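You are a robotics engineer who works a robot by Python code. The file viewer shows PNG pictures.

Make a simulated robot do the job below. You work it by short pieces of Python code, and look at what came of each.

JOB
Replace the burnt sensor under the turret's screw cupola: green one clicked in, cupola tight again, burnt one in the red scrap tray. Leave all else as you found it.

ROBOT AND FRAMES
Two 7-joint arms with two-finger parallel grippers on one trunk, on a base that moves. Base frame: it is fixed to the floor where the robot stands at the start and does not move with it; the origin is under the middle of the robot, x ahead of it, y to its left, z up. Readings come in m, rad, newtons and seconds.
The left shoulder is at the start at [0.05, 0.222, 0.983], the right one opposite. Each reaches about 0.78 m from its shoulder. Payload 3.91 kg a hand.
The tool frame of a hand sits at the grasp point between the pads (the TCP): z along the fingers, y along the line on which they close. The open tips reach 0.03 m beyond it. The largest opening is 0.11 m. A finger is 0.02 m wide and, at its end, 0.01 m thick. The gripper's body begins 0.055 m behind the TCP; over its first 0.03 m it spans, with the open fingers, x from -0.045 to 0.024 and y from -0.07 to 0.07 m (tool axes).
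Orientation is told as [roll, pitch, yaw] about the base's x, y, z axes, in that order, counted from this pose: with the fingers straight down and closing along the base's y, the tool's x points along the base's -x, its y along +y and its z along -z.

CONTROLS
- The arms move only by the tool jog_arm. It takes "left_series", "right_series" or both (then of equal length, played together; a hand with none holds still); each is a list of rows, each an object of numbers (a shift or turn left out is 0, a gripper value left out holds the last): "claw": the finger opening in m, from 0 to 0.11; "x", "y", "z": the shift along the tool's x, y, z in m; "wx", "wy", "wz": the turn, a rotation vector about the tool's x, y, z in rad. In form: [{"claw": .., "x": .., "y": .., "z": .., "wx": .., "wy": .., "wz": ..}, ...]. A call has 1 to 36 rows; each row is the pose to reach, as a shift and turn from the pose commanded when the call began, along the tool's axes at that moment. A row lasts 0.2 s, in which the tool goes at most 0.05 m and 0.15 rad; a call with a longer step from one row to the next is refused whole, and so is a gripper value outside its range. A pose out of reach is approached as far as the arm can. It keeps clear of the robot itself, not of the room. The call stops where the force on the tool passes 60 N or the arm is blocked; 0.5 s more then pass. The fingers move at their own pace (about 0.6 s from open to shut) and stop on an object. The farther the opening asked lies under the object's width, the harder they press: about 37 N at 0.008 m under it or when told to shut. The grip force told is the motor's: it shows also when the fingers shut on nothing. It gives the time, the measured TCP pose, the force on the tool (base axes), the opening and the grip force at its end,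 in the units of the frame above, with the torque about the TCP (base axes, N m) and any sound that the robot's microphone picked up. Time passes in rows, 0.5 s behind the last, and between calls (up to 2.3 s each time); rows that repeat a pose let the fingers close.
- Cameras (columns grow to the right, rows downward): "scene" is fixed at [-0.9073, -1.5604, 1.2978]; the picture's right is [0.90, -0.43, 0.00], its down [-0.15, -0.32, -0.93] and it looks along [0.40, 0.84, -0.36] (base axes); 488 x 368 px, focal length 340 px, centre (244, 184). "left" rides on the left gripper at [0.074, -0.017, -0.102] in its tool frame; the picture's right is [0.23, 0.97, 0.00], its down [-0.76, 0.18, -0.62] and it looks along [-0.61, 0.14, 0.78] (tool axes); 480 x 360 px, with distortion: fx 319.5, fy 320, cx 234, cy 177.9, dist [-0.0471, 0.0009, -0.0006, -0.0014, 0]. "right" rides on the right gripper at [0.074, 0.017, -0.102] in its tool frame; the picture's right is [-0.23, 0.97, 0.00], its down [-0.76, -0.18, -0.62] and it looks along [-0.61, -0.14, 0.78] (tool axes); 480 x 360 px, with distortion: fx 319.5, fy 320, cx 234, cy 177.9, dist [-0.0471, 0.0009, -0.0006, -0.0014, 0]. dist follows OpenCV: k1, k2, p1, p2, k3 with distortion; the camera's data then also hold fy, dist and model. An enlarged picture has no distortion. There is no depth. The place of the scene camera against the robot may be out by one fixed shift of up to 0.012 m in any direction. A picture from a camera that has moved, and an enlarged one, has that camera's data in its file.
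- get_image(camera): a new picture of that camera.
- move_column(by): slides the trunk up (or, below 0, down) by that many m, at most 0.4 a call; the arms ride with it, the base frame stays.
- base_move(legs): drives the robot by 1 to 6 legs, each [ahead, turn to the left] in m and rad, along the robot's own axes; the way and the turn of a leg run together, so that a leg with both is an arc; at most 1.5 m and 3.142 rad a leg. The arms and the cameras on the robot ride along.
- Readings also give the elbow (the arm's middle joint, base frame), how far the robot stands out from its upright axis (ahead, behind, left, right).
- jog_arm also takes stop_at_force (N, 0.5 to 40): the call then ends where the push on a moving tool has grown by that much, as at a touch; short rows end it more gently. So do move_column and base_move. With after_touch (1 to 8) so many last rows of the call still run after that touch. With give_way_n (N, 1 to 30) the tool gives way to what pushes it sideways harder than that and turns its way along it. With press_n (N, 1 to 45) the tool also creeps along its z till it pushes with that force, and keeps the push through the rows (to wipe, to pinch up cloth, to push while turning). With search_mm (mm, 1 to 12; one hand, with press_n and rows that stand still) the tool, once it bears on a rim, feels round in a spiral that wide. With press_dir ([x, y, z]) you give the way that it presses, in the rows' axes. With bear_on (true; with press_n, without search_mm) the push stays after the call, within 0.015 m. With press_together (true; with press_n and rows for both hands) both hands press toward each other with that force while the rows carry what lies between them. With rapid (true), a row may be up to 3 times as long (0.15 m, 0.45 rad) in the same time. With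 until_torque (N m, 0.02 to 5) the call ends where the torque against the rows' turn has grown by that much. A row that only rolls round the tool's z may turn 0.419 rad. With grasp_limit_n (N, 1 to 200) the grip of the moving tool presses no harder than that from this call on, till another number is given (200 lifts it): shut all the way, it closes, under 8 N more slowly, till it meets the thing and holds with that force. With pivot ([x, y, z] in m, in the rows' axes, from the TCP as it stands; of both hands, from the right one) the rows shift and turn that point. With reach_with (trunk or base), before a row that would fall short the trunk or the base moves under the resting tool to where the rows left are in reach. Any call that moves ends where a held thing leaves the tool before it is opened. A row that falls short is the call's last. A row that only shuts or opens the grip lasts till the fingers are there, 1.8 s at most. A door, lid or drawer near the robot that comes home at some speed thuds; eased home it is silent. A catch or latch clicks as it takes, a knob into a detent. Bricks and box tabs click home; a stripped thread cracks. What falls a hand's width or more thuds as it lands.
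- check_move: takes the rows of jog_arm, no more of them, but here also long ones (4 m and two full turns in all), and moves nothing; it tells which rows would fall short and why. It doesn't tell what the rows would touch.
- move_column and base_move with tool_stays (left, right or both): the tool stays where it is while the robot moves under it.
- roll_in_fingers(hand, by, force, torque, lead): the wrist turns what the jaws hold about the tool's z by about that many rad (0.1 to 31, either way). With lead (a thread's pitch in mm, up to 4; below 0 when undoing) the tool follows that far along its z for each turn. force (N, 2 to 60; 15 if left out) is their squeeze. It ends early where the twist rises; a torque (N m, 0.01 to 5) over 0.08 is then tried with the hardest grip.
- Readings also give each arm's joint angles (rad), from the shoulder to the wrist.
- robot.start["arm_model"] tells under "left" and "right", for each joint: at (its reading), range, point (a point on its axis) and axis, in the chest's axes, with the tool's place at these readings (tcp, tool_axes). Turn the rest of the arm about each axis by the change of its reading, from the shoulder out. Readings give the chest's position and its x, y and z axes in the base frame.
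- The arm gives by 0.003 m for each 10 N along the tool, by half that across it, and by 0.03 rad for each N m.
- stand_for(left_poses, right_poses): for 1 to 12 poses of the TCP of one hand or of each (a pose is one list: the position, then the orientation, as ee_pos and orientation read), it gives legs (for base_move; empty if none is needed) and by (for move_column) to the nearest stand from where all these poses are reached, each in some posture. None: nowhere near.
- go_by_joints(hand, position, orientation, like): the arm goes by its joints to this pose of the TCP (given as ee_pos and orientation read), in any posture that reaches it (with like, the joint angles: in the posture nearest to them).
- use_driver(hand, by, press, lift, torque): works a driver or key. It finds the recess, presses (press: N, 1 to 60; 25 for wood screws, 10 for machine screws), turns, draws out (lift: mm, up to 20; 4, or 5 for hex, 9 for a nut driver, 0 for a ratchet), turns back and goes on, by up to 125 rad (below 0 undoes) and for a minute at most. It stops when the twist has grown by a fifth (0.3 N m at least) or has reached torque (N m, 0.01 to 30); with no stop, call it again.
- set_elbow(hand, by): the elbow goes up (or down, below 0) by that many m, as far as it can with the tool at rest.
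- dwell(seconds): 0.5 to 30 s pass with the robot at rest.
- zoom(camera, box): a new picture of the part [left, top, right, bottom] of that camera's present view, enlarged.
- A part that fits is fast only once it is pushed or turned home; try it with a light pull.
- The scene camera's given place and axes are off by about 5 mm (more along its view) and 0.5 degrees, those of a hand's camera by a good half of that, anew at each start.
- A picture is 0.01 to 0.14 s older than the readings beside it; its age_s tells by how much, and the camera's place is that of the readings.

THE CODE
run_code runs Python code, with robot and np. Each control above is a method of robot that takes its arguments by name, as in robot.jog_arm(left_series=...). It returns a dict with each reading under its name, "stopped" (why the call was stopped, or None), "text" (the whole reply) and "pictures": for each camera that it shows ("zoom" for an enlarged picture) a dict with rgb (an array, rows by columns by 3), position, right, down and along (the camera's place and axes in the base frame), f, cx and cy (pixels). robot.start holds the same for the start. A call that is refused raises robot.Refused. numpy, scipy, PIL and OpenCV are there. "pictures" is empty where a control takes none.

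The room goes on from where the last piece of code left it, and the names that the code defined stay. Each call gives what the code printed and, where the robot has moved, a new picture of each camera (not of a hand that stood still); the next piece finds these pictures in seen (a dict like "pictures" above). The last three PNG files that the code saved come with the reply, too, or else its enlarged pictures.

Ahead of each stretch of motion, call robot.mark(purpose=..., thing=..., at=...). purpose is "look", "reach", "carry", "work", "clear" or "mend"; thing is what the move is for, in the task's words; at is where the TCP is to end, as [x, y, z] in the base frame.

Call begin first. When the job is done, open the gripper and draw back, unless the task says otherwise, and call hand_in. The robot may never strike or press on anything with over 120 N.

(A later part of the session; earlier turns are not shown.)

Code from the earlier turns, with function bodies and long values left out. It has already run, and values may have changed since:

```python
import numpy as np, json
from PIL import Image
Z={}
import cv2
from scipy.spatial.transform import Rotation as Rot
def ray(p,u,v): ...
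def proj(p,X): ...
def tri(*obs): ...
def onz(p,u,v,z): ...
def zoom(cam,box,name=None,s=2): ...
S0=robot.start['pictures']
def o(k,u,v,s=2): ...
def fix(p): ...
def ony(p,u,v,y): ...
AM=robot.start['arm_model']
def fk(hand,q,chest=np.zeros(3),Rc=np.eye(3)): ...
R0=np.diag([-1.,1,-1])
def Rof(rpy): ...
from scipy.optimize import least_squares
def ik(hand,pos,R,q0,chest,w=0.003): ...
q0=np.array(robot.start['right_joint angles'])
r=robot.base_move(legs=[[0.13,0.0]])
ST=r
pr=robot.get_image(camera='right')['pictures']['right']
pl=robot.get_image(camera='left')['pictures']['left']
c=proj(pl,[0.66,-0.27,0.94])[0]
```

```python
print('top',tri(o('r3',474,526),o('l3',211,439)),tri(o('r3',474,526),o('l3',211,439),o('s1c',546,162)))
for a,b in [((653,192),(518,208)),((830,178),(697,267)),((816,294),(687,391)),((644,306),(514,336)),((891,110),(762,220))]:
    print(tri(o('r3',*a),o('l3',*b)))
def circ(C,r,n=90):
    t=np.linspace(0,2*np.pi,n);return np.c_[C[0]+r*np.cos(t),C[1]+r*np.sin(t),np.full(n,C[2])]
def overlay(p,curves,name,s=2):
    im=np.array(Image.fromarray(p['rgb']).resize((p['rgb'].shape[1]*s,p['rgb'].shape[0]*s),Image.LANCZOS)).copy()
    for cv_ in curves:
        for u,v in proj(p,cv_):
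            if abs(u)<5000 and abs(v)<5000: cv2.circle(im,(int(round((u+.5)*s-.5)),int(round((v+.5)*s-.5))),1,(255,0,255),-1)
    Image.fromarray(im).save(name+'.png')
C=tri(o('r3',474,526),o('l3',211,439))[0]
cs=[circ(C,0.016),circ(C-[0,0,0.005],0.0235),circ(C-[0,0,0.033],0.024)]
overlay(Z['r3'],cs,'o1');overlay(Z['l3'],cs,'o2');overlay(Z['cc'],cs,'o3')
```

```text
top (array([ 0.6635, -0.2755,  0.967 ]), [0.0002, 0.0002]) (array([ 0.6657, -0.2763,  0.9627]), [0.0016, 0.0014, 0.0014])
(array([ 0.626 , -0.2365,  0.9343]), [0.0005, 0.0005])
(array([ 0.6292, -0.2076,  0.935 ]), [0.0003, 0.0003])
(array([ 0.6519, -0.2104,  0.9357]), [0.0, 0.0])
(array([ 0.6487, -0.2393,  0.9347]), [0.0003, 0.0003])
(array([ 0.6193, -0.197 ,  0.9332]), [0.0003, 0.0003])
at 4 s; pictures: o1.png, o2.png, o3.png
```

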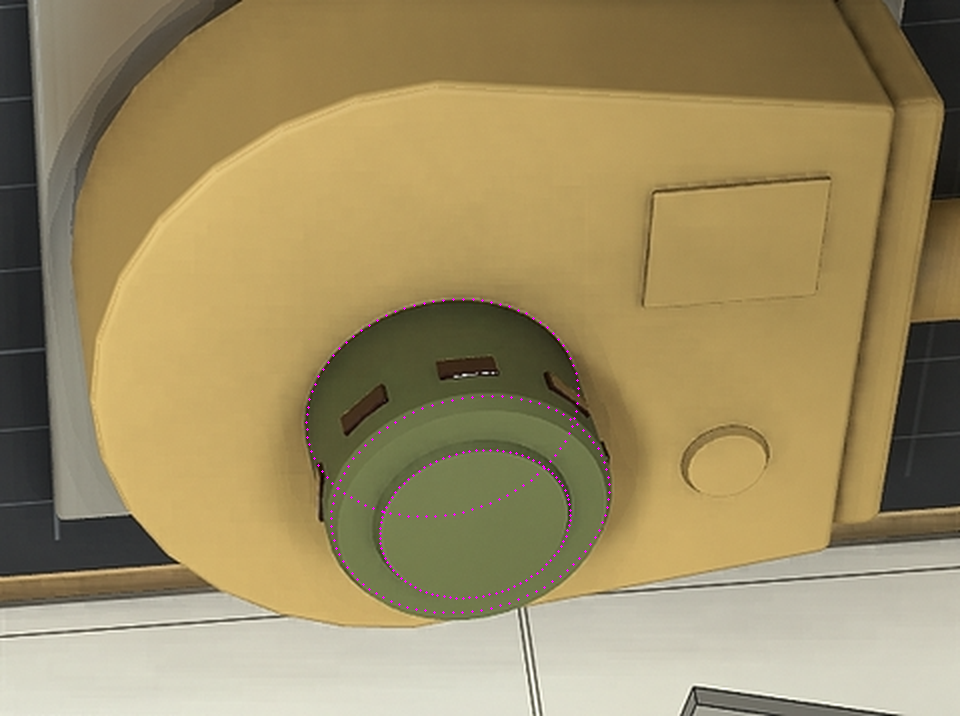

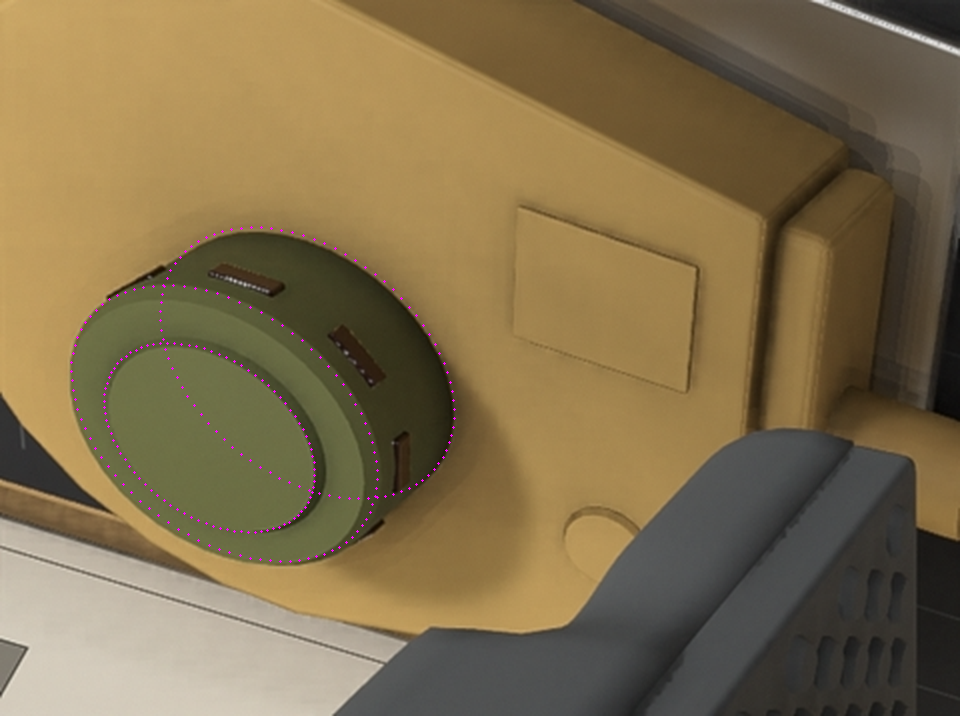

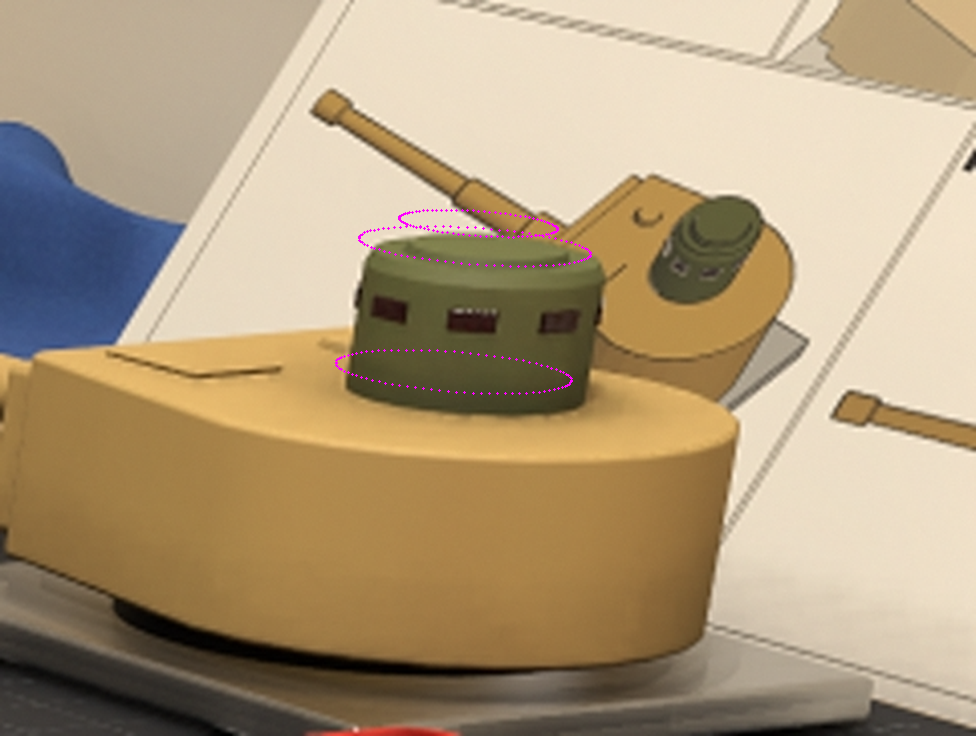

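```python
from scipy.spatial.transform import Slerp
from scipy.interpolate import PchipInterpolator
def pose(r=None,h='right'):
    r=r or ST
    return np.array(r[h+'_ee_pos'],float),Rof(r[h+'_orientation'])
def mkrows(P,Rs,claws=None,h='right',base=None):
    p0,Rb=base or pose(h=h); rows=[]
    for i,(p,R) in enumerate(zip(P,Rs)):
        d=Rb.T@(p-p0); w=Rot.from_matrix(Rb.T@R).as_rotvec()
        row=dict(x=d[0],y=d[1],z=d[2],wx=w[0],wy=w[1],wz=w[2])
        if claws is not None and claws[i] is not None: row['claw']=claws[i]
        rows.append({k:round(float(v),5) for k,v in row.items()})
    return rows
def path(wps,R1=None,claw=None,vmax=0.04,wmax=0.13,h='right',nmin=3,turn=(0,1),clawspan=(0,1),base=None):
    p0,Rb=base or pose(h=h)
    W=np.array([p0]+[np.array(w,float) for w in wps])
    # round the corners (Chaikin)
    for _ in range(4):
        if len(W)>2:
            Q=[W[0]]
            for i in range(len(W)-1):
                a,b=W[i],W[i+1]
                if i>0: Q.append(0.75*a+0.25*b)
                if i<len(W)-2: Q.append(0.25*a+0.75*b)
            Q.append(W[-1]); W=np.array(Q)
    s=np.r_[0,np.cumsum(np.linalg.norm(np.diff(W,axis=0),axis=1))]; L=s[-1]
    R1=Rb if R1 is None else R1
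    rv=Rot.from_matrix(Rb.T@R1).as_rotvec(); A=np.linalg.norm(rv)
    for n in range(nmin,37):
        t=(np.arange(n)+0.5)/n; v=np.minimum(1,np.minimum(t,1-t)/0.25+0.12); u=np.cumsum(v)/v.sum()
        ut=np.clip((u-turn[0])/(turn[1]-turn[0]),0,1)
        if np.diff(np.r_[0,u]).max()*L<=vmax and np.diff(np.r_[0,ut]).max()*A<=wmax: break
    P=np.c_[[np.interp(u*L,s,W[:,k]) for k in range(3)]].T
    Rs=[Rb@Rot.from_rotvec(rv*x).as_matrix() for x in ut]
    cl=None
    if claw is not None:
        cl=[claw if x>=clawspan[0] else None for x in u]
    return mkrows(P,Rs,cl,h,(p0,Rb))
def show(r,h='right'):
    print('t',r['clock'],'stop',r['stopped'],'pos',r[h+'_ee_pos'],'ori',r[h+'_orientation'],'F',r[h+'_contact_force'],'M',r[h+'_moment'],'w',r[h+'_grip_width'],'gf',r[h+'_grasp_force'],'q',r[h+'_joint angles'])
    ex=[l for l in r['text'].split('\n') if not l.startswith(('left_','right_','clock','trunk travel','robot x','stands','chest'))]
    if ex: print(ex)
def jog(rows,**k):
    global ST
    ST=robot.jog_arm(right_series=rows,**k); show(ST); return ST
rows=path([[0.60,-0.285,1.19],[0.664,-0.276,1.12],[0.664,-0.276,1.03]],Rof([0,0,-1.2]),claw=0.075)
print(len(rows)); print(robot.check_move(right_series=rows)['text'])
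```

```text
13
every row is in reach
at 4 s; pictures: scene
```

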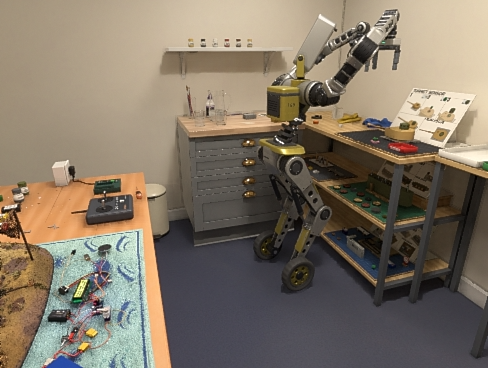

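```python
robot.mark(purpose='reach',thing='cupola',at=[0.664,-0.276,0.968])
jog(rows)
def zat(cam,X,half=45,name=None,s=2):
    p=robot.get_image(camera=cam)['pictures'][cam]; c=proj(p,X)[0]; H,W=p['rgb'].shape[:2]
    hw=half; hh=half*0.75
    l=int(np.clip(c[0]-hw,0,W-2*hw)); t=int(np.clip(c[1]-hh,0,H-2*hh))
    return zoom(cam,[l,t,int(l+2*hw),int(t+2*hh)],name,s)
Z['r4']=zat('right',C-[0,0,0.015],80)
overlay(Z['r4'],cs,'o1')
```

```text
t 7.1 stop None pos [0.6637, -0.2758, 1.0301] ori [-0.003, -0.005, -1.198] F [0.0, 0.1, 0.2] M [0.0, -0.01, 0.0] w 0.075 gf 0.0 q [-0.986, 2.543, 0.862, 1.244, -1.009, 1.429, -1.513]
["right joints allow a turn about the tool's z of: [4.538, -1.571]"]
at 7 s; pictures: scene, right, o1.png
```

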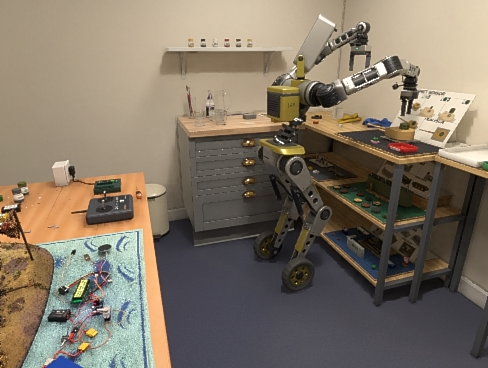

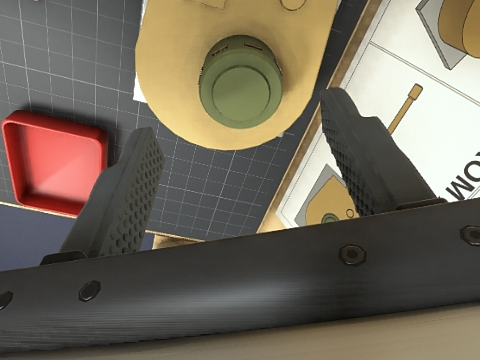

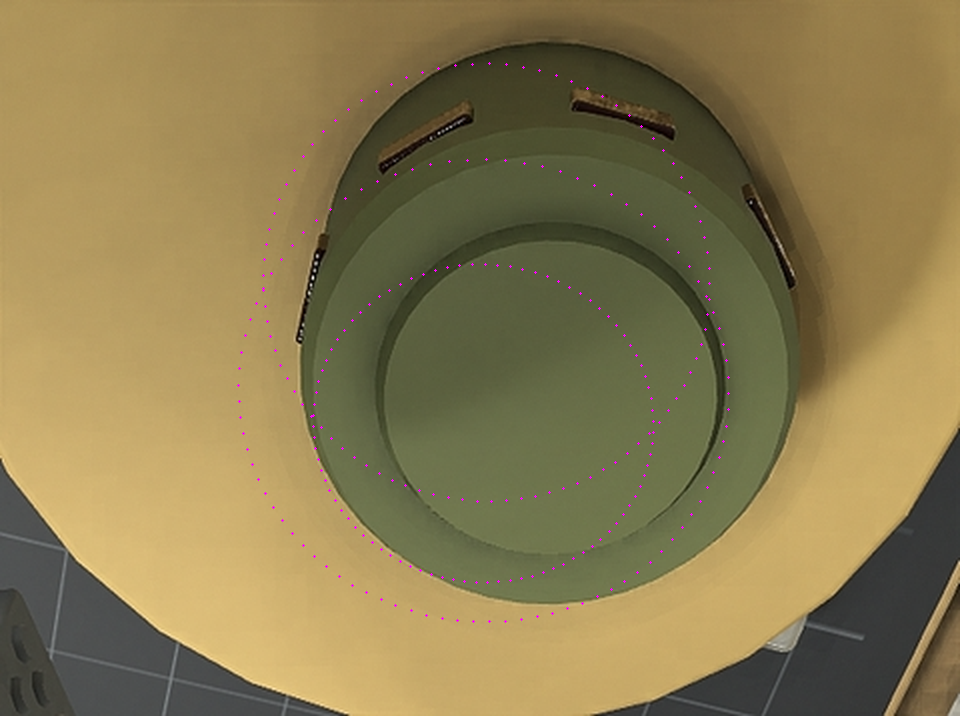

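```python
POSE={}
POSE['r4']=pose()
Z['f1']=zoom('right',[100,115,200,190],'f1'); Z['f2']=zoom('right',[300,75,400,150],'f2')
p,R=pose()
def fing(w,sg):
    L=[]
    for x in [-0.01,0.01]:
        L+= [p+R@np.array([x,sg*w/2,z]) for z in np.linspace(-0.02,0.03,51)]
    L+=[p+R@np.array([x,sg*w/2,0.03]) for x in np.linspace(-0.01,0.01,21)]
    L+=[p+R@np.array([0.01,sg*(w/2+t),0.03]) for t in np.linspace(0,0.01,11)]
    return np.array(L)
overlay(Z['f1'],[fing(0.075,1),fing(0.075,-1)],'f1');overlay(Z['f2'],[fing(0.075,1),fing(0.075,-1)],'f2')
Z['r4f']=robot.get_image(camera='right')['pictures']['right']
Image.fromarray(Z['r4f']['rgb']).resize((1440,1080),Image.LANCZOS).save('r4f.png')
print(R.T@(Z['r4f']['position']-p), R.T@Z['r4f']['right'],R.T@Z['r4f']['along'])
```

```text
[ 0.0745  0.0197 -0.1024] [-0.2287  0.9735 -0.0015] [-0.6066 -0.1413  0.7824]
at 7 s; pictures: f1.png, f2.png, r4f.png
```

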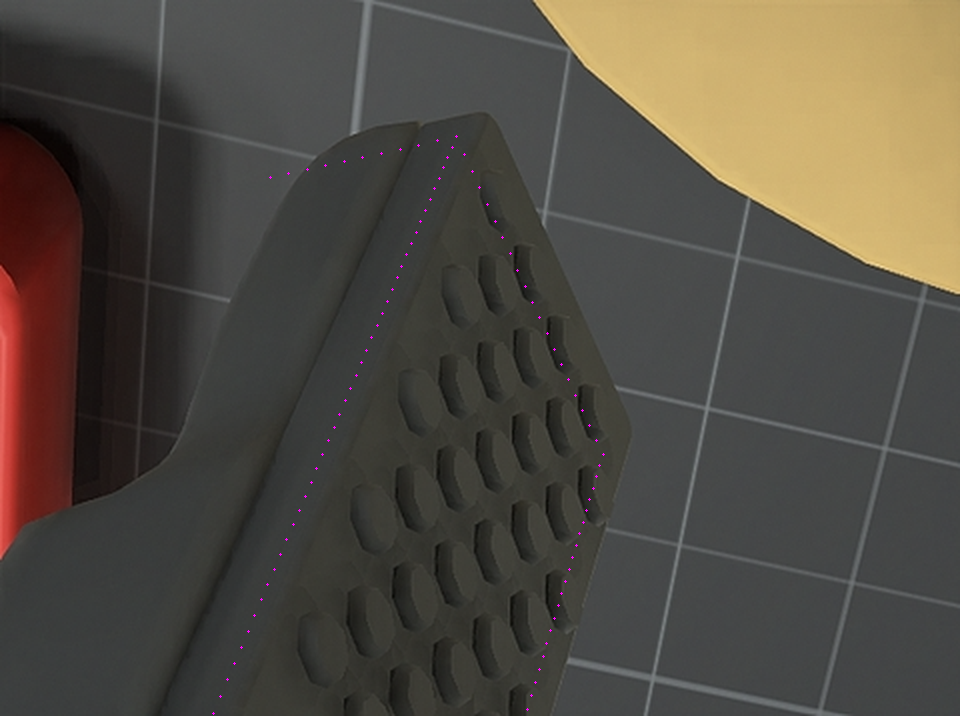

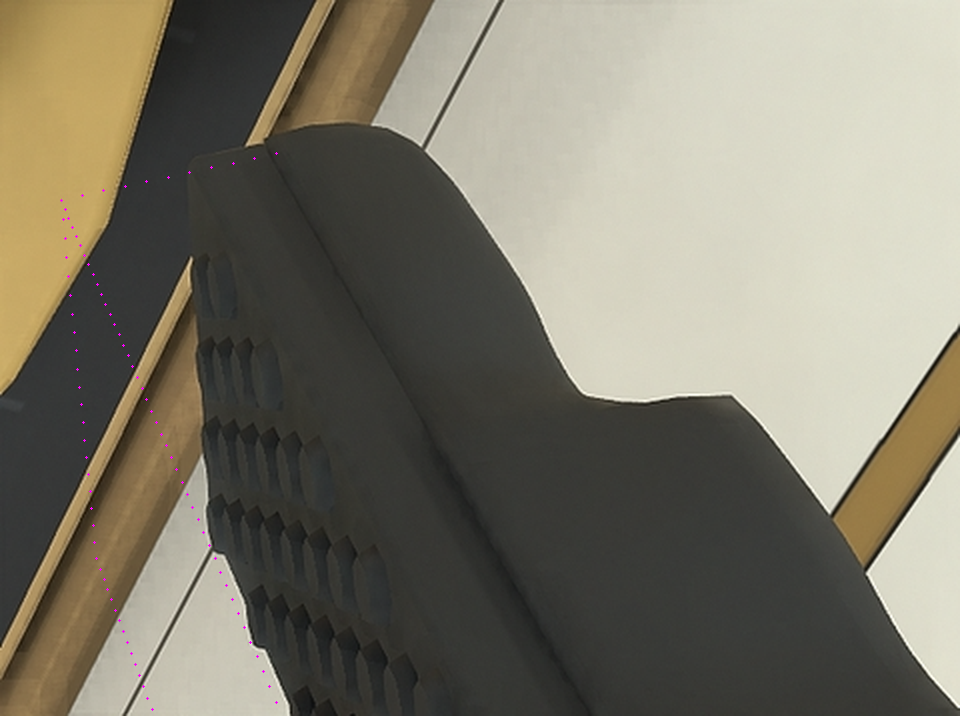

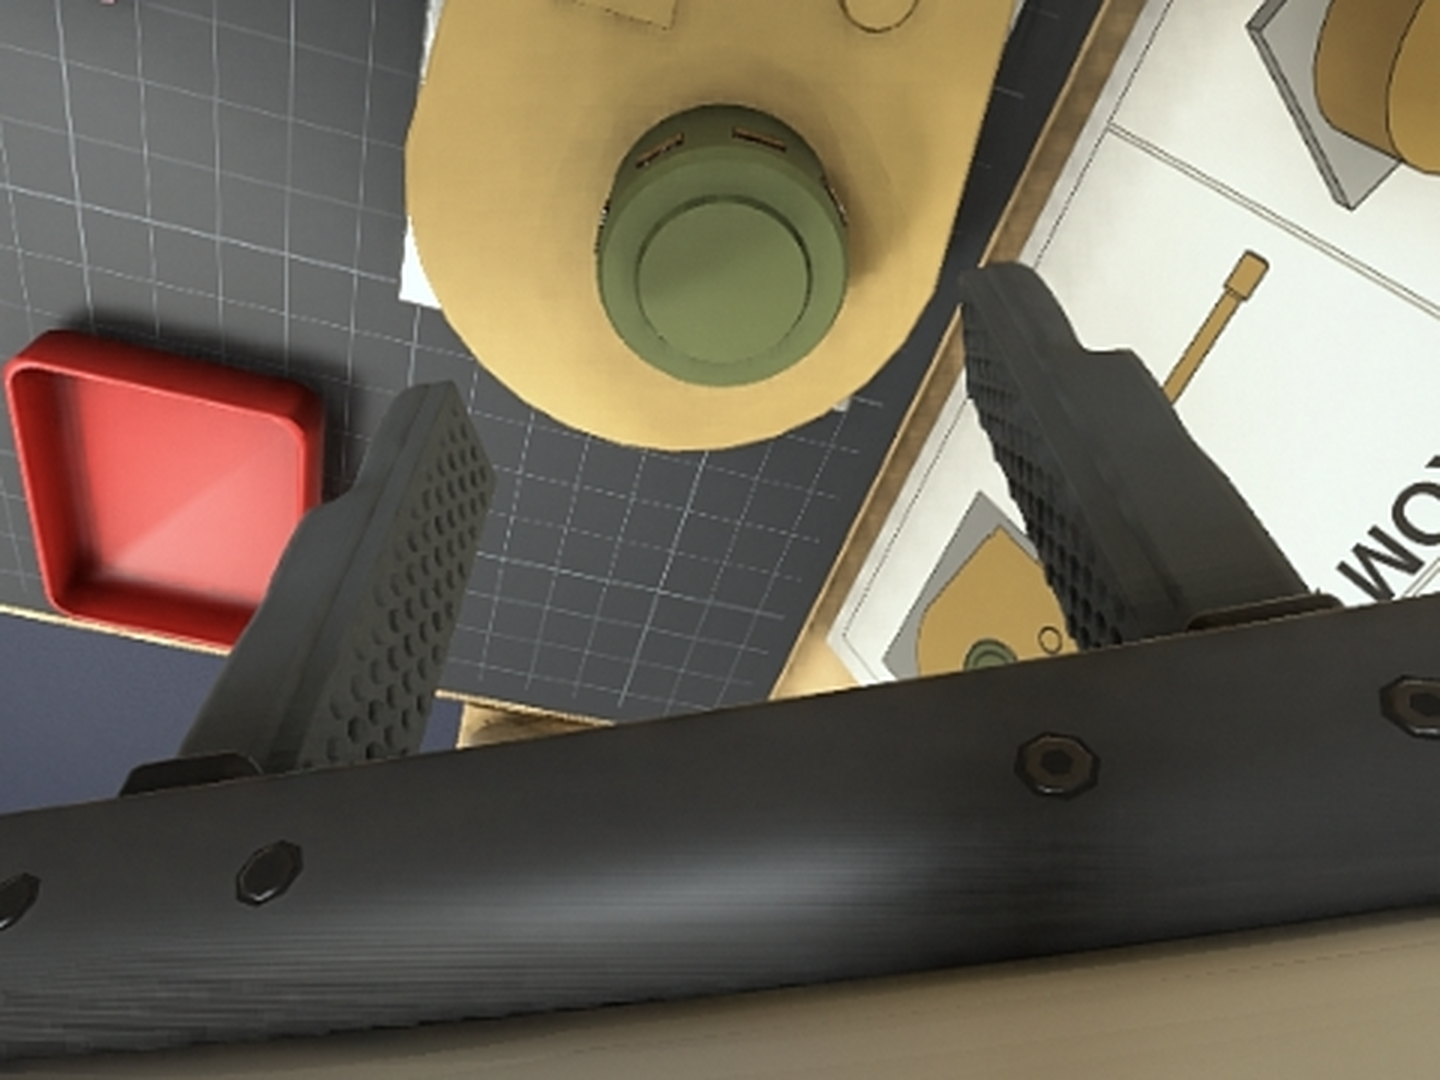

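```python
POSE['r1']=pose(robot.start); POSE['r2']=(np.array([0.2707,-0.3369,1.2701]),Rof([-0.002,-0.001,0.0])); POSE['r3']=(np.array([0.3982,-0.3364,1.2687]),Rof([-0.003,-0.001,-0.002]))
for k in ['r1','r2','r3','r4']:
    p,R=POSE[k]; print(k,R.T@(Z[k]['position']-p),R.T@Z[k]['right'],R.T@Z[k]['down'],R.T@Z[k]['along'])
g=robot.get_image(camera='right'); print(g['text']); print(g.keys())
q=np.array(ST['right_joint angles']); print(fk('right',q,np.array(ST['chest position']),np.array(ST['chest axes']).T)[0],ST['right_ee_pos'],ST['chest position'],ST['chest axes'])
Image.fromarray(Z['r2']['rgb']).resize((960,716),Image.LANCZOS).save('r2.png')
Z['s4']=zoom('scene',[380,85,440,145],'s4')
```

```text
r1 [ 0.0734  0.0172 -0.0998] [-0.2273  0.9738  0.0011] [-0.7624 -0.1772 -0.6224] [-0.6059 -0.1423  0.7827]
r2 [ 0.0719  0.0183 -0.101 ] [-0.2266  0.974  -0.0012] [-0.7624 -0.1782 -0.6221] [-0.6061 -0.14    0.7829]
r3 [ 0.0723  0.0186 -0.1028] [-0.2271  0.9739  0.0004] [-0.7616 -0.1774 -0.6234] [-0.607  -0.1418  0.7818]
r4 [ 0.0745  0.0197 -0.1024] [-0.2287  0.9735 -0.0015] [-0.7615 -0.1799 -0.6229] [-0.6066 -0.1413  0.7824]
taken
dict_keys(['stopped', 'text', 'taken', 'pictures'])
[ 0.6648 -0.2743  1.031 ] [0.6637, -0.2758, 1.0301] [0.1286, 0.0006, 1.1222] [[1.0, -0.0017, 0.0001], [0.0017, 1.0, -0.0001], [-0.0001, 0.0001, 1.0]]
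at 7 s; pictures: r2.png, s4.png
```

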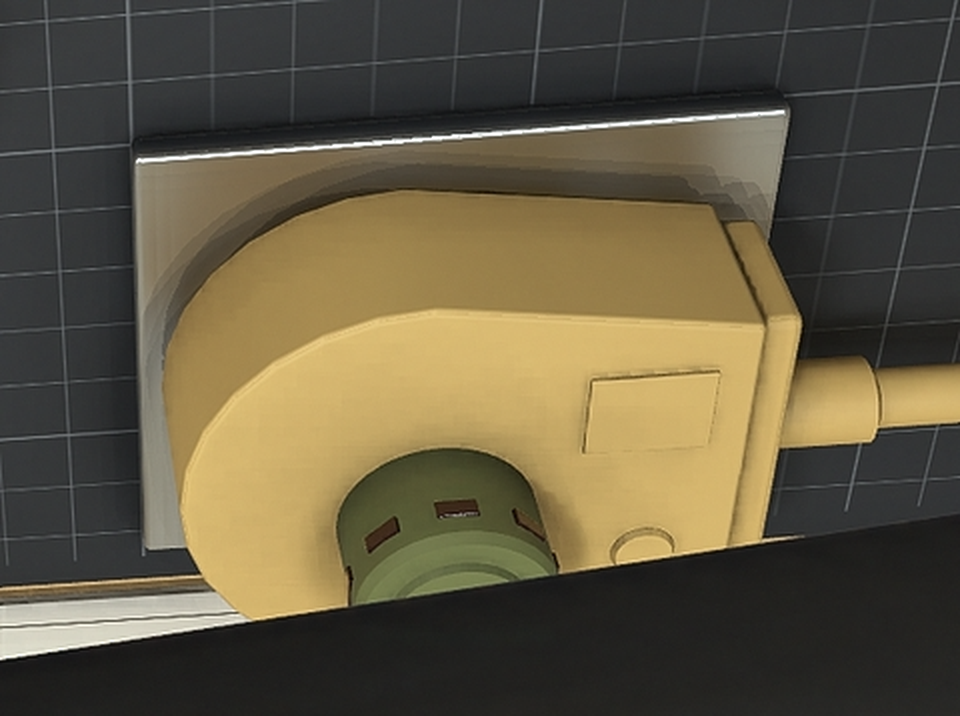

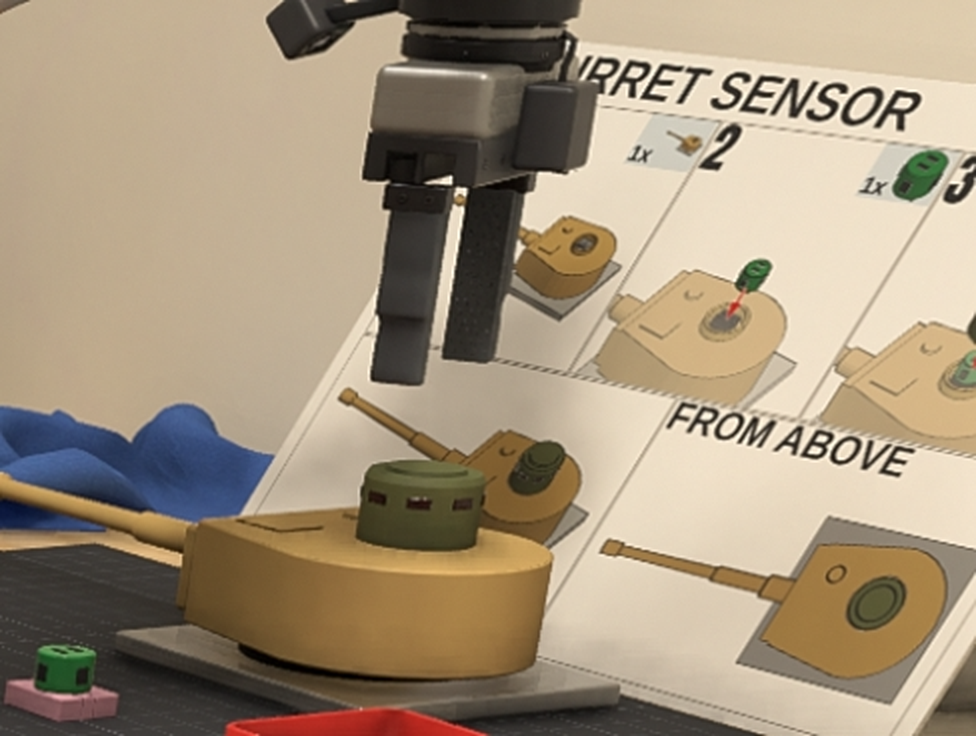

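```python
def nrm(p,u,v):
    oo,d=ray(p,u,v); c=np.array([d@p['right'],d@p['down'],d@p['along']]); return c[:2]/c[2]
def camR(p): 
    M=np.c_[p['right'],p['down'],p['along']]; U,_,Vt=np.linalg.svd(M); return U@Vt
Rn=Rot.from_matrix([POSE[k][1].T@camR(Z[k]) for k in ['r1','r2','r3','r4']]).mean().as_matrix(); tn=np.array([0.074,0.017,-0.102])
def viewpose(k):
    # mean of hand reading and the hand pose implied by the picture's data
    p,R=POSE[k]; R2=camR(Z[k])@Rn.T; p2=Z[k]['position']-R2@tn
    return (p+p2)/2,Rot.from_matrix([R,R2]).mean().as_matrix()
# world observations: (point, view, picture key, u, v, scale, sigma rad)
OBS=[('top','r3','r3',474,526,2),('top','l3','l3',211,439,2),('top','r4','r4',550,397,2),('top','s','s1',546,162,2),('top','s','s4',424,467,2),
('h1','r2','r2',592,379,2),('h2','r2','r2',720,371,2),('h3','r2','r2',709,444,2),('h4','r2','r2',584,453,2),
('h1','r3','r3',653,192,2),('h2','r3','r3',830,178,2),('h3','r3','r3',816,294,2),('h4','r3','r3',644,306,2),
('h1','l3','l3',518,208,2),('h2','l3','l3',697,267,2),('h3','l3','l3',687,391,2),('h4','l3','l3',514,336,2),('h4','r4','r4f',672,28,3),
('p1','r1','r1',472,402,2),('p1','r2','r2',135,163,2),('p1','r4','r4f',399,299,3),
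('p2','r2','r2',146,548,2),('p2','r3','r3',58,518,2),('p2','r4','r4f',848,411,3),('p2','s','s4',619,688,2),
('sen','r1','r1',702,241,2),('sen','l1','l1',163,316,2),('sen','s','s1',191,345,2),
('f1','r1','r1',637,181,2),('f1','l1','l1',80,129,2),('f1','s','s1',181,393,2),('f2','r1','r1',747,175,2),('f2','l1','l1',365,219,2),('f2','s','s1',131,376,2)]
# finger corners in the right camera: (key,u,v,s,sx,sy,w)
FO=[('f1',487,112,2,1,-1,0.075),('f1',632,425,2,-1,-1,0.075),('f2',190,159,2,1,1,0.075),('f2',211,549,2,-1,1,0.075)]
Z['S0r']=S0['right']
FO+=[('S0r',115.5,134,1,1,-1,0.11),('S0r',361.5,82,1,1,1,0.11)]
# tool points in scene pictures
SO=[('r4','s4',435,370.5,2,np.array([0,0,0.03]))]
def BA(verbose=True):
    names=sorted({x[0] for x in OBS}); rv=sorted({x[1] for x in OBS if x[1][0]=='r'}); lv=sorted({x[1] for x in OBS if x[1][0]=='l'})
    X0=np.array([tri(*[o(k,u,v,s) for n_,_,k,u,v,s in OBS if n_==n])[0] for n in names])
    N=[nrm(*o(k,u,v,s)) for _,_,k,u,v,s in OBS]; NF=[nrm(*o(k,u,v,s)) for k,u,v,s,*_ in FO]; NS=[nrm(*o(k,u,v,s)) for _,k,u,v,s,_ in SO]
    VP={k:viewpose(k) for k in rv}
    def unpack(x):
        d=dict(r=x[:6],l=x[6:12],s=x[12:18],g=x[18:21]); i=21
        for k in rv+lv: d[k]=x[i:i+6]; i+=6
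        d['X']=dict(zip(names,X0+x[i:].reshape(-1,3))); return d
    E=lambda w:Rot.from_rotvec(w).as_matrix()
    def tool(d,k): p,R=VP[k]; return p+d[k][:3],R@E(d[k][3:])
    def cam(d,k):
        if k=='s': return S0['scene']['position']+d['s'][:3],camR(S0['scene'])@E(d['s'][3:])
        if k[0]=='r': p,R=tool(d,k); return p+R@(tn+d['r'][:3]),R@Rn@E(d['r'][3:])
        Rc=camR(Z[k]); return Z[k]['position']+d[k][:3]+Rc@d['l'][:3],Rc@E(d[k][3:])@E(d['l'][3:])
    def f(x):
        d=unpack(x); res=[]
        for (n,vw,k,u,v,s),m in zip(OBS,N):
            c,Rc=cam(d,vw); y=Rc.T@(d['X'][n]-c); res+=list((y[:2]/y[2]-m)/(0.0004 if vw=='s' else max(0.0008,1.0/Z[k]['f'])))
        for (k,u,v,s,sx,sy,w),m in zip(FO,NF):
            X=np.array([sx*(0.01+d['g'][0]),sy*(w/2+d['g'][1]),0.03+d['g'][2]]); y=(Rn@E(d['r'][3:])).T@(X-tn-d['r'][:3]); res+=list((y[:2]/y[2]-m)/(0.004 if s==1 else 0.0015))
        for (vw,k,u,v,s,Xt),m in zip(SO,NS):
            p,R=tool(d,vw); c,Rc=cam(d,'s'); y=Rc.T@(p+R@Xt-c); res+=list((y[:2]/y[2]-m)/0.0006)
        res+=list(d['r']/([0.003]*3+[0.005]*3))+list(d['l']/([0.003]*3+[0.005]*3))+list(d['s']/([0.009]*3+[0.009]*3))+list(d['g']/[0.001,0.002,0.001])
        for k in rv+lv: res+=list(d[k]/([0.0007]*3+[0.0015]*3))
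        return np.array(res)
    s=least_squares(f,np.zeros(21+6*len(rv+lv)+3*len(names)),x_scale=1e-3,loss='soft_l1'); d=unpack(s.x)
    cov=np.linalg.inv(s.jac.T@s.jac)
    if verbose:
        print('cost',s.cost,'n',len(s.fun)); print('r',d['r'],'sd',np.sqrt(np.diag(cov))[:6]); print('g',d['g'],'s',d['s'],'l',d['l'])
        for n in names: print(n,d['X'][n])
        print(s.fun[:2*(len(OBS)+len(FO)+len(SO))].round(1).reshape(-1,2).tolist())
    return d,{k:tool(d,k) for k in rv},(tn+d['r'][:3],Rn@E(d['r'][3:])),cam(d,'s')
D,TP,MNT,SC=BA()
p,R=TP['r4']; print(p,'cupola top in tool',R.T@(D['X']['top']-p))
```

```text
cost 14.039897456746305 n 139
r [-0.0016 -0.0014  0.0021  0.001  -0.0001 -0.0047] sd [0.001  0.0005 0.0017 0.0025 0.0025 0.003 ]
g [0.0001 0.0012 0.    ] s [-0.0006 -0.0019  0.0016  0.0029  0.0004 -0.0006] l [ 0.0019  0.0008 -0.0001  0.0009  0.0025  0.0002]
f1 [ 0.4864 -0.2595  0.8681]
f2 [ 0.4911 -0.223   0.8675]
h1 [ 0.6294 -0.2373  0.9249]
h2 [ 0.6328 -0.2078  0.9253]
h3 [ 0.656  -0.2107  0.9258]
h4 [ 0.6525 -0.2402  0.9255]
p1 [ 0.5825 -0.3344  0.8714]
p2 [ 0.7205 -0.3523  0.8695]
sen [ 0.5035 -0.2434  0.8848]
top [ 0.6676 -0.2768  0.9582]
[[-0.1, -0.8], [0.2, 0.7], [-0.2, 0.1], [0.3, -0.3], [0.2, 0.0], [-0.3, 0.4], [-0.2, 0.0], [-0.0, 0.0], [0.1, -0.2], [0.0, 0.4], [0.2, 0.0], [0.1, -0.4], [-0.0, 0.5], [0.4, -0.5], [0.0, -0.0], [-0.2, 0.3], [-0.4, -0.5], [0.7, -0.8], [0.2, 0.4], [0.2, -0.6], [0.3, 0.9], [0.1, 0.2], [-0.1, 0.1], [-0.3, -0.1], [-0.1, 0.2], [-0.5, -0.4], [0.0, 0.2], [-0.3, -0.2], [2.6, 0.7], [0.0, -0.5], [1.7, 0.3], [-0.4, -0.6], [-0.1, 0.4], [-0.8, 0.0], [-0.3, -0.5], [0.3, 3.6], [-0.3, 0.6], [0.4, -2.5], [0.2, -0.3], [-0.4, 0.4], [-0.6, 0.1]]
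[ 0.665  -0.2753  1.0304] cupola top in tool [-0.002   0.002   0.0722]
at 7 s; pictures: none, as the robot has not moved
```

```python
CT=D['X']['top'].copy()
CMD=TP['r4']
def go(wps,R1=None,claw=None,kw={},extra=[],**k):
    global CMD
    rows=path(wps,R1,claw,base=CMD,**k)
    for e in extra: rows.append({**rows[-1],**e})
    r=jog(rows,**kw)
    if r['stopped'] is None and 'press_n' not in kw and 'give_way_n' not in kw: CMD=(np.array(wps[-1],float),CMD[1] if R1 is None else R1)
    else: CMD=pose()
    return r
def toolcam(p):
    q=dict(p); q['position']=MNT[0]; q['right'],q['down'],q['along']=MNT[1].T; return q
def worldcam(p,P):
    q=dict(p); q['position']=P[0]+P[1]@MNT[0]; q['right'],q['down'],q['along']=(P[1]@MNT[1]).T; return q
go([[CT[0],CT[1],0.9605]],Rof([0,0,-1.2]),claw=0.064,vmax=0.02)
POSE['r5']=pose()
Z['r5']=zoom('right',[130,90,370,270])
cs=[circ(CT,0.0162),circ(CT-[0,0,0.0055],0.0243),circ(CT-[0,0,0.033],0.0245)]
overlay(worldcam(Z['r5'],CMD),cs,'o1')
Z['s5']=zoom('scene',[380,95,440,140],'s5')
```

```text
t 8.6 stop None pos [0.6666, -0.2781, 0.9609] ori [0.005, 0.006, -1.198] F [0.5, -0.9, 0.9] M [0.0, 0.0, 0.01] w 0.0642 gf 0.0 q [-1.11, 2.517, 0.852, 1.285, -1.072, 1.286, -1.492]
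["right joints allow a turn about the tool's z of: [4.538, -1.396]"]
at 9 s; pictures: scene, right, o1.png, s5.png
```

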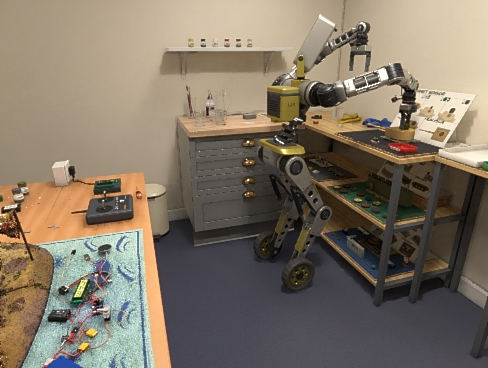

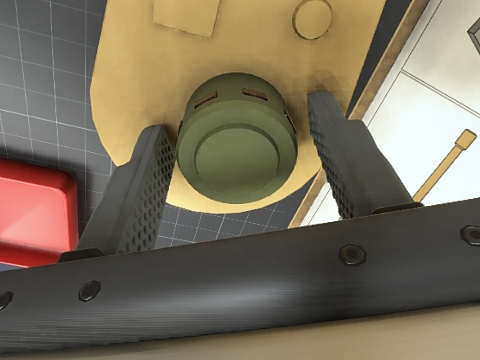

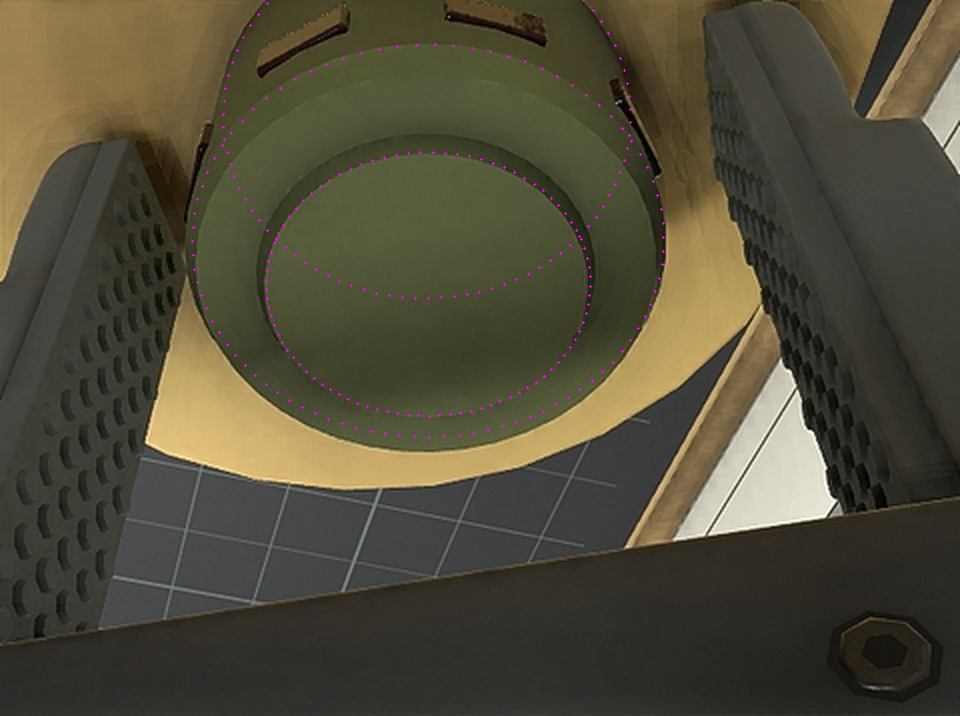

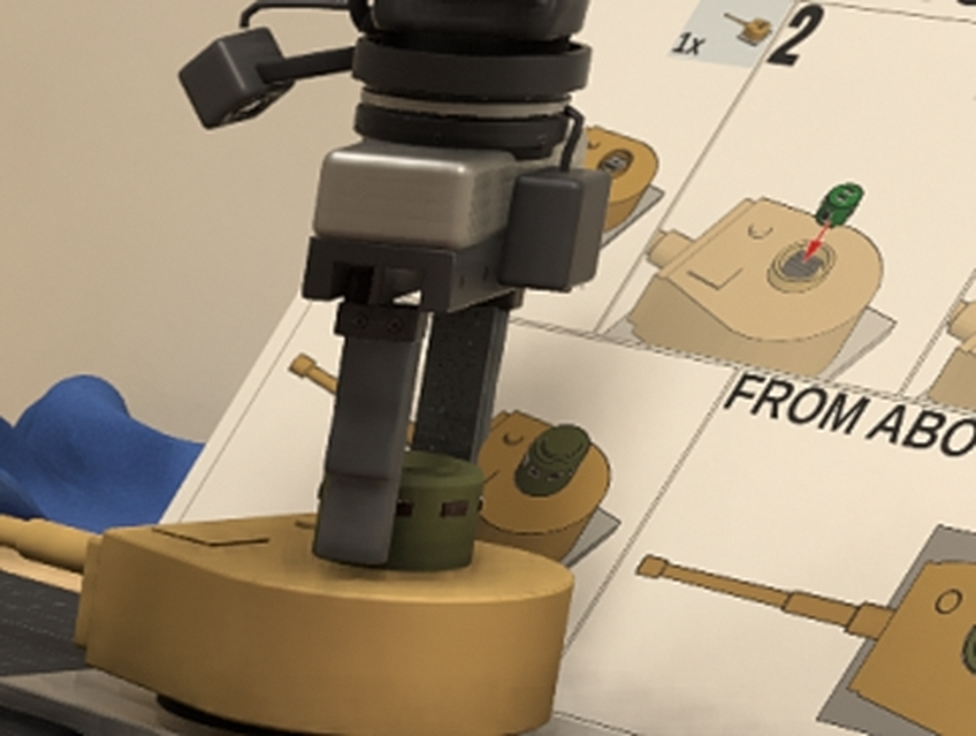

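```python
robot.mark(purpose='work',thing='cupola',at=[CT[0],CT[1],0.961])
Z['l5']=zoom('left',[0,10,240,190])
jog([{'claw':0.0}])
r=jog([{'wz':-a,'z':-a*0.003/6.283} for a in [0.04,0.1,0.18,0.26,0.33]],until_torque=1.5)
Z['l6']=zoom('left',[0,10,240,190])
Image.fromarray(np.hstack([Z['l5']['rgb'],Z['l6']['rgb']])).save('cmp.png')
```

```text
t 9.5 stop None pos [0.6664, -0.2783, 0.9609] ori [0.004, 0.006, -1.198] F [0.2, 0.0, 0.3] M [-0.02, 0.04, 0.01] w 0.0486 gf 36.8 q [-1.11, 2.517, 0.852, 1.286, -1.072, 1.286, -1.492]
["right joints allow a turn about the tool's z of: [4.538, -1.396]"]
t 10.9 stop None pos [0.6663, -0.2783, 0.961] ori [0.003, 0.004, -0.876] F [-2.0, -2.8, -0.4] M [0.02, -0.02, -0.19] w 0.0486 gf 37.0 q [-1.124, 2.51, 0.88, 1.283, -1.091, 1.302, -1.808]
["right joints allow a turn about the tool's z of: [4.712, -1.222]"]
at 11 s; pictures: scene, right, cmp.png
```

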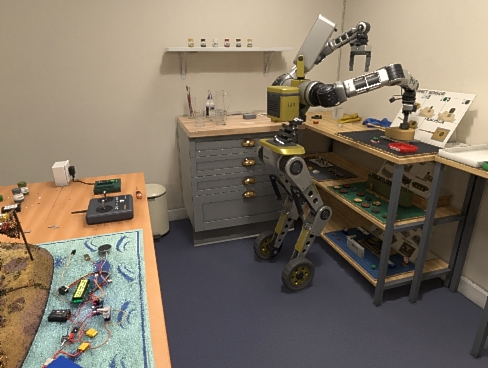

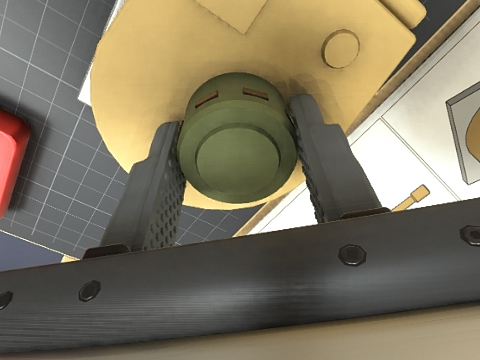

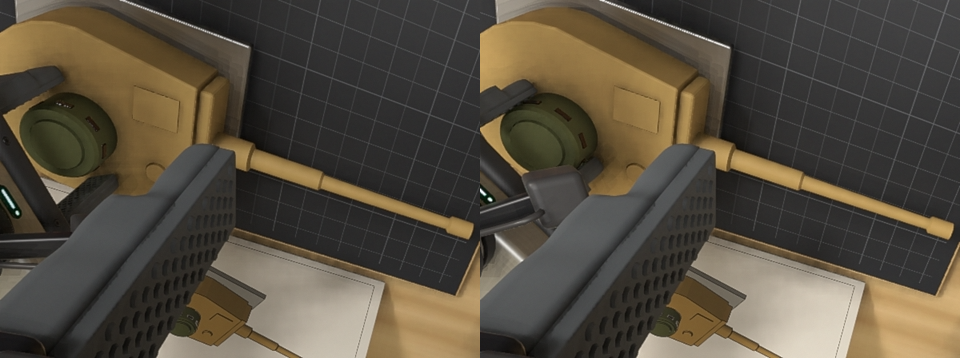

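```python
ST=robot.roll_in_fingers(hand='right',by=-14,force=25,torque=0.8,lead=-3); show(ST)
Z['s6']=zoom('scene',[380,105,425,139],'s6')
Z['l7']=zoom('left',[0,10,240,190],'l7')
```

```text
t 82.3 stop None pos [0.6667, -0.2778, 0.9677] ori [-0.011, 0.003, -2.585] F [-0.1, -0.4, -1.0] M [-0.01, -0.02, 0.01] w 0.0734 gf 0.0 q [-1.054, 2.555, 0.754, 1.272, -0.974, 1.257, -0.148]
['fingers rolled: -13.998', 'strokes: 6']
at 82 s; pictures: scene, right, s6.png, l7.png
```

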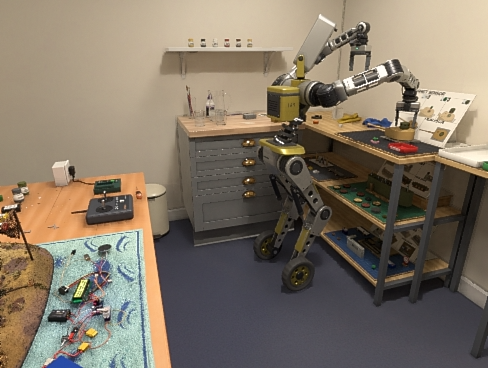

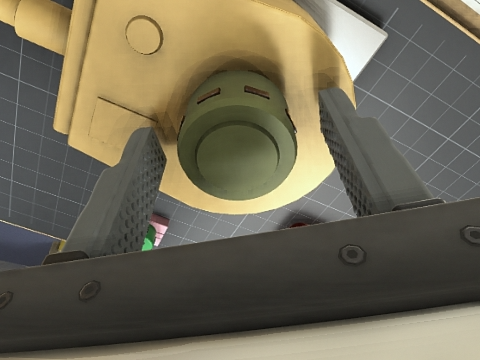

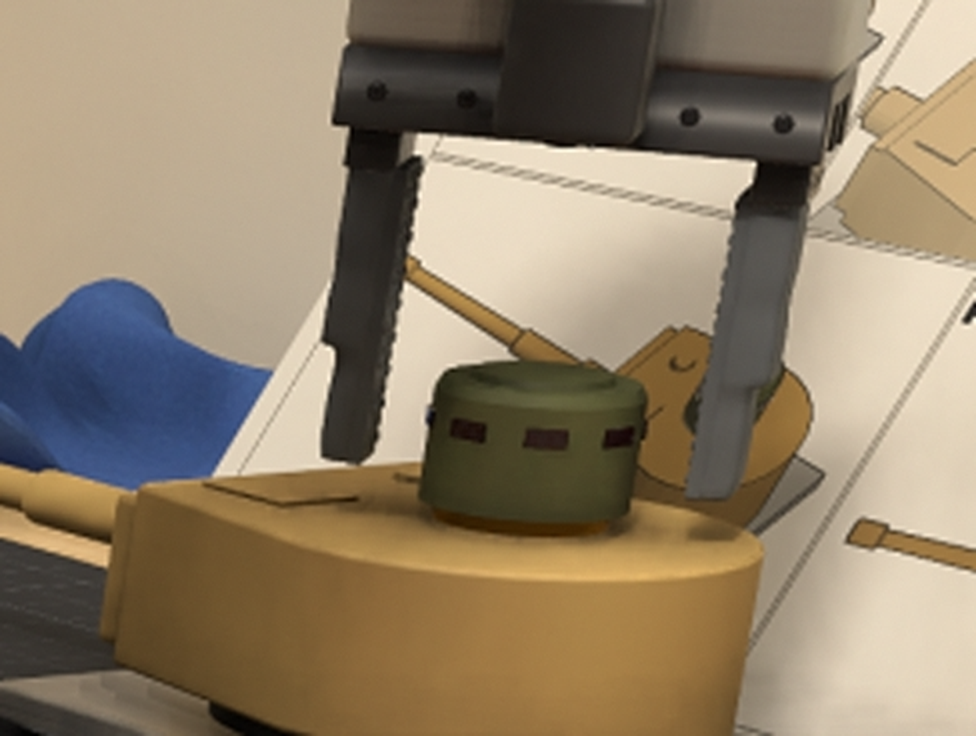

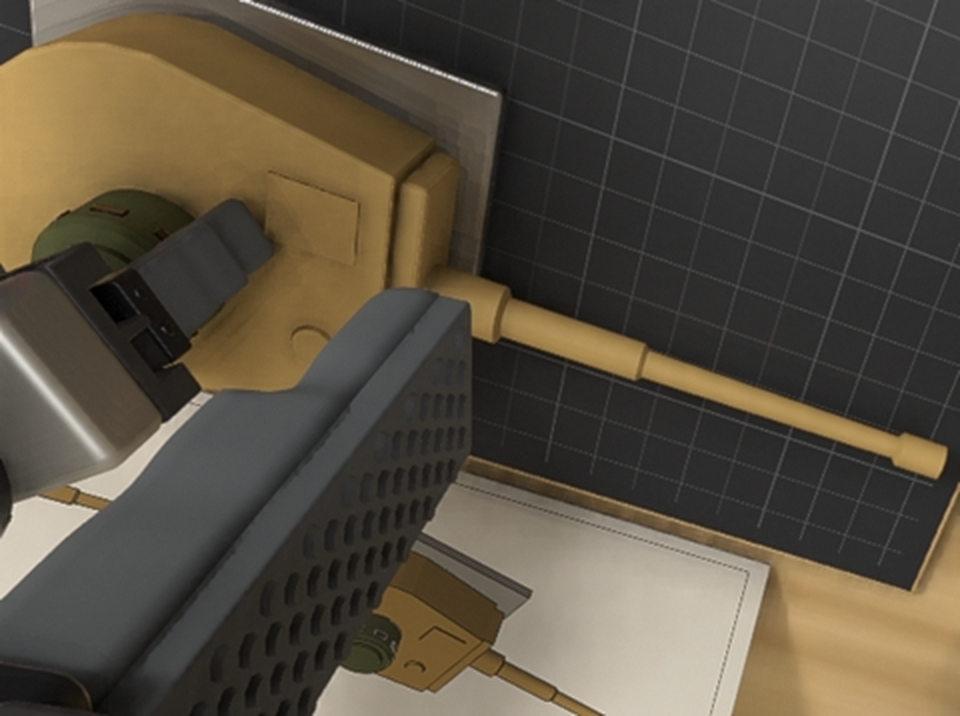

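```python
def sc(p):
    q=dict(p); q['position']=SC[0]; q['right'],q['down'],q['along']=SC[1].T; return q
Z['c2']=zoom('scene',[385,113,425,143])
Image.fromarray(np.hstack([Z['c']['rgb'][80:240,130:340],Z['c2']['rgb'][80:240,130:340]])).resize((1680,640),Image.LANCZOS).save('cmp.png')
a=cv2.cvtColor(Z['c']['rgb'],cv2.COLOR_RGB2GRAY).astype(np.float32); b=cv2.cvtColor(Z['c2']['rgb'],cv2.COLOR_RGB2GRAY).astype(np.float32)
POSE['r6']=pose(); Z['r6']=zoom('right',[130,50,350,215])
def cup(dz,C=CT): 
    C=C+[0,0,dz]; return [circ(C,0.0162),circ(C-[0,0,0.0055],0.0243),circ(C-[0,0,0.033],0.0245)]
overlay(worldcam(Z['r6'],viewpose('r6')),cup(0.0045),'o1')
overlay(sc(Z['c2']),cup(0.0045),'o2')
print(viewpose('r6')[0],Z['c']['f'])
```

```text
[ 0.6672 -0.2773  0.9672] 4144.7
at 82 s; pictures: cmp.png, o1.png, o2.png
```

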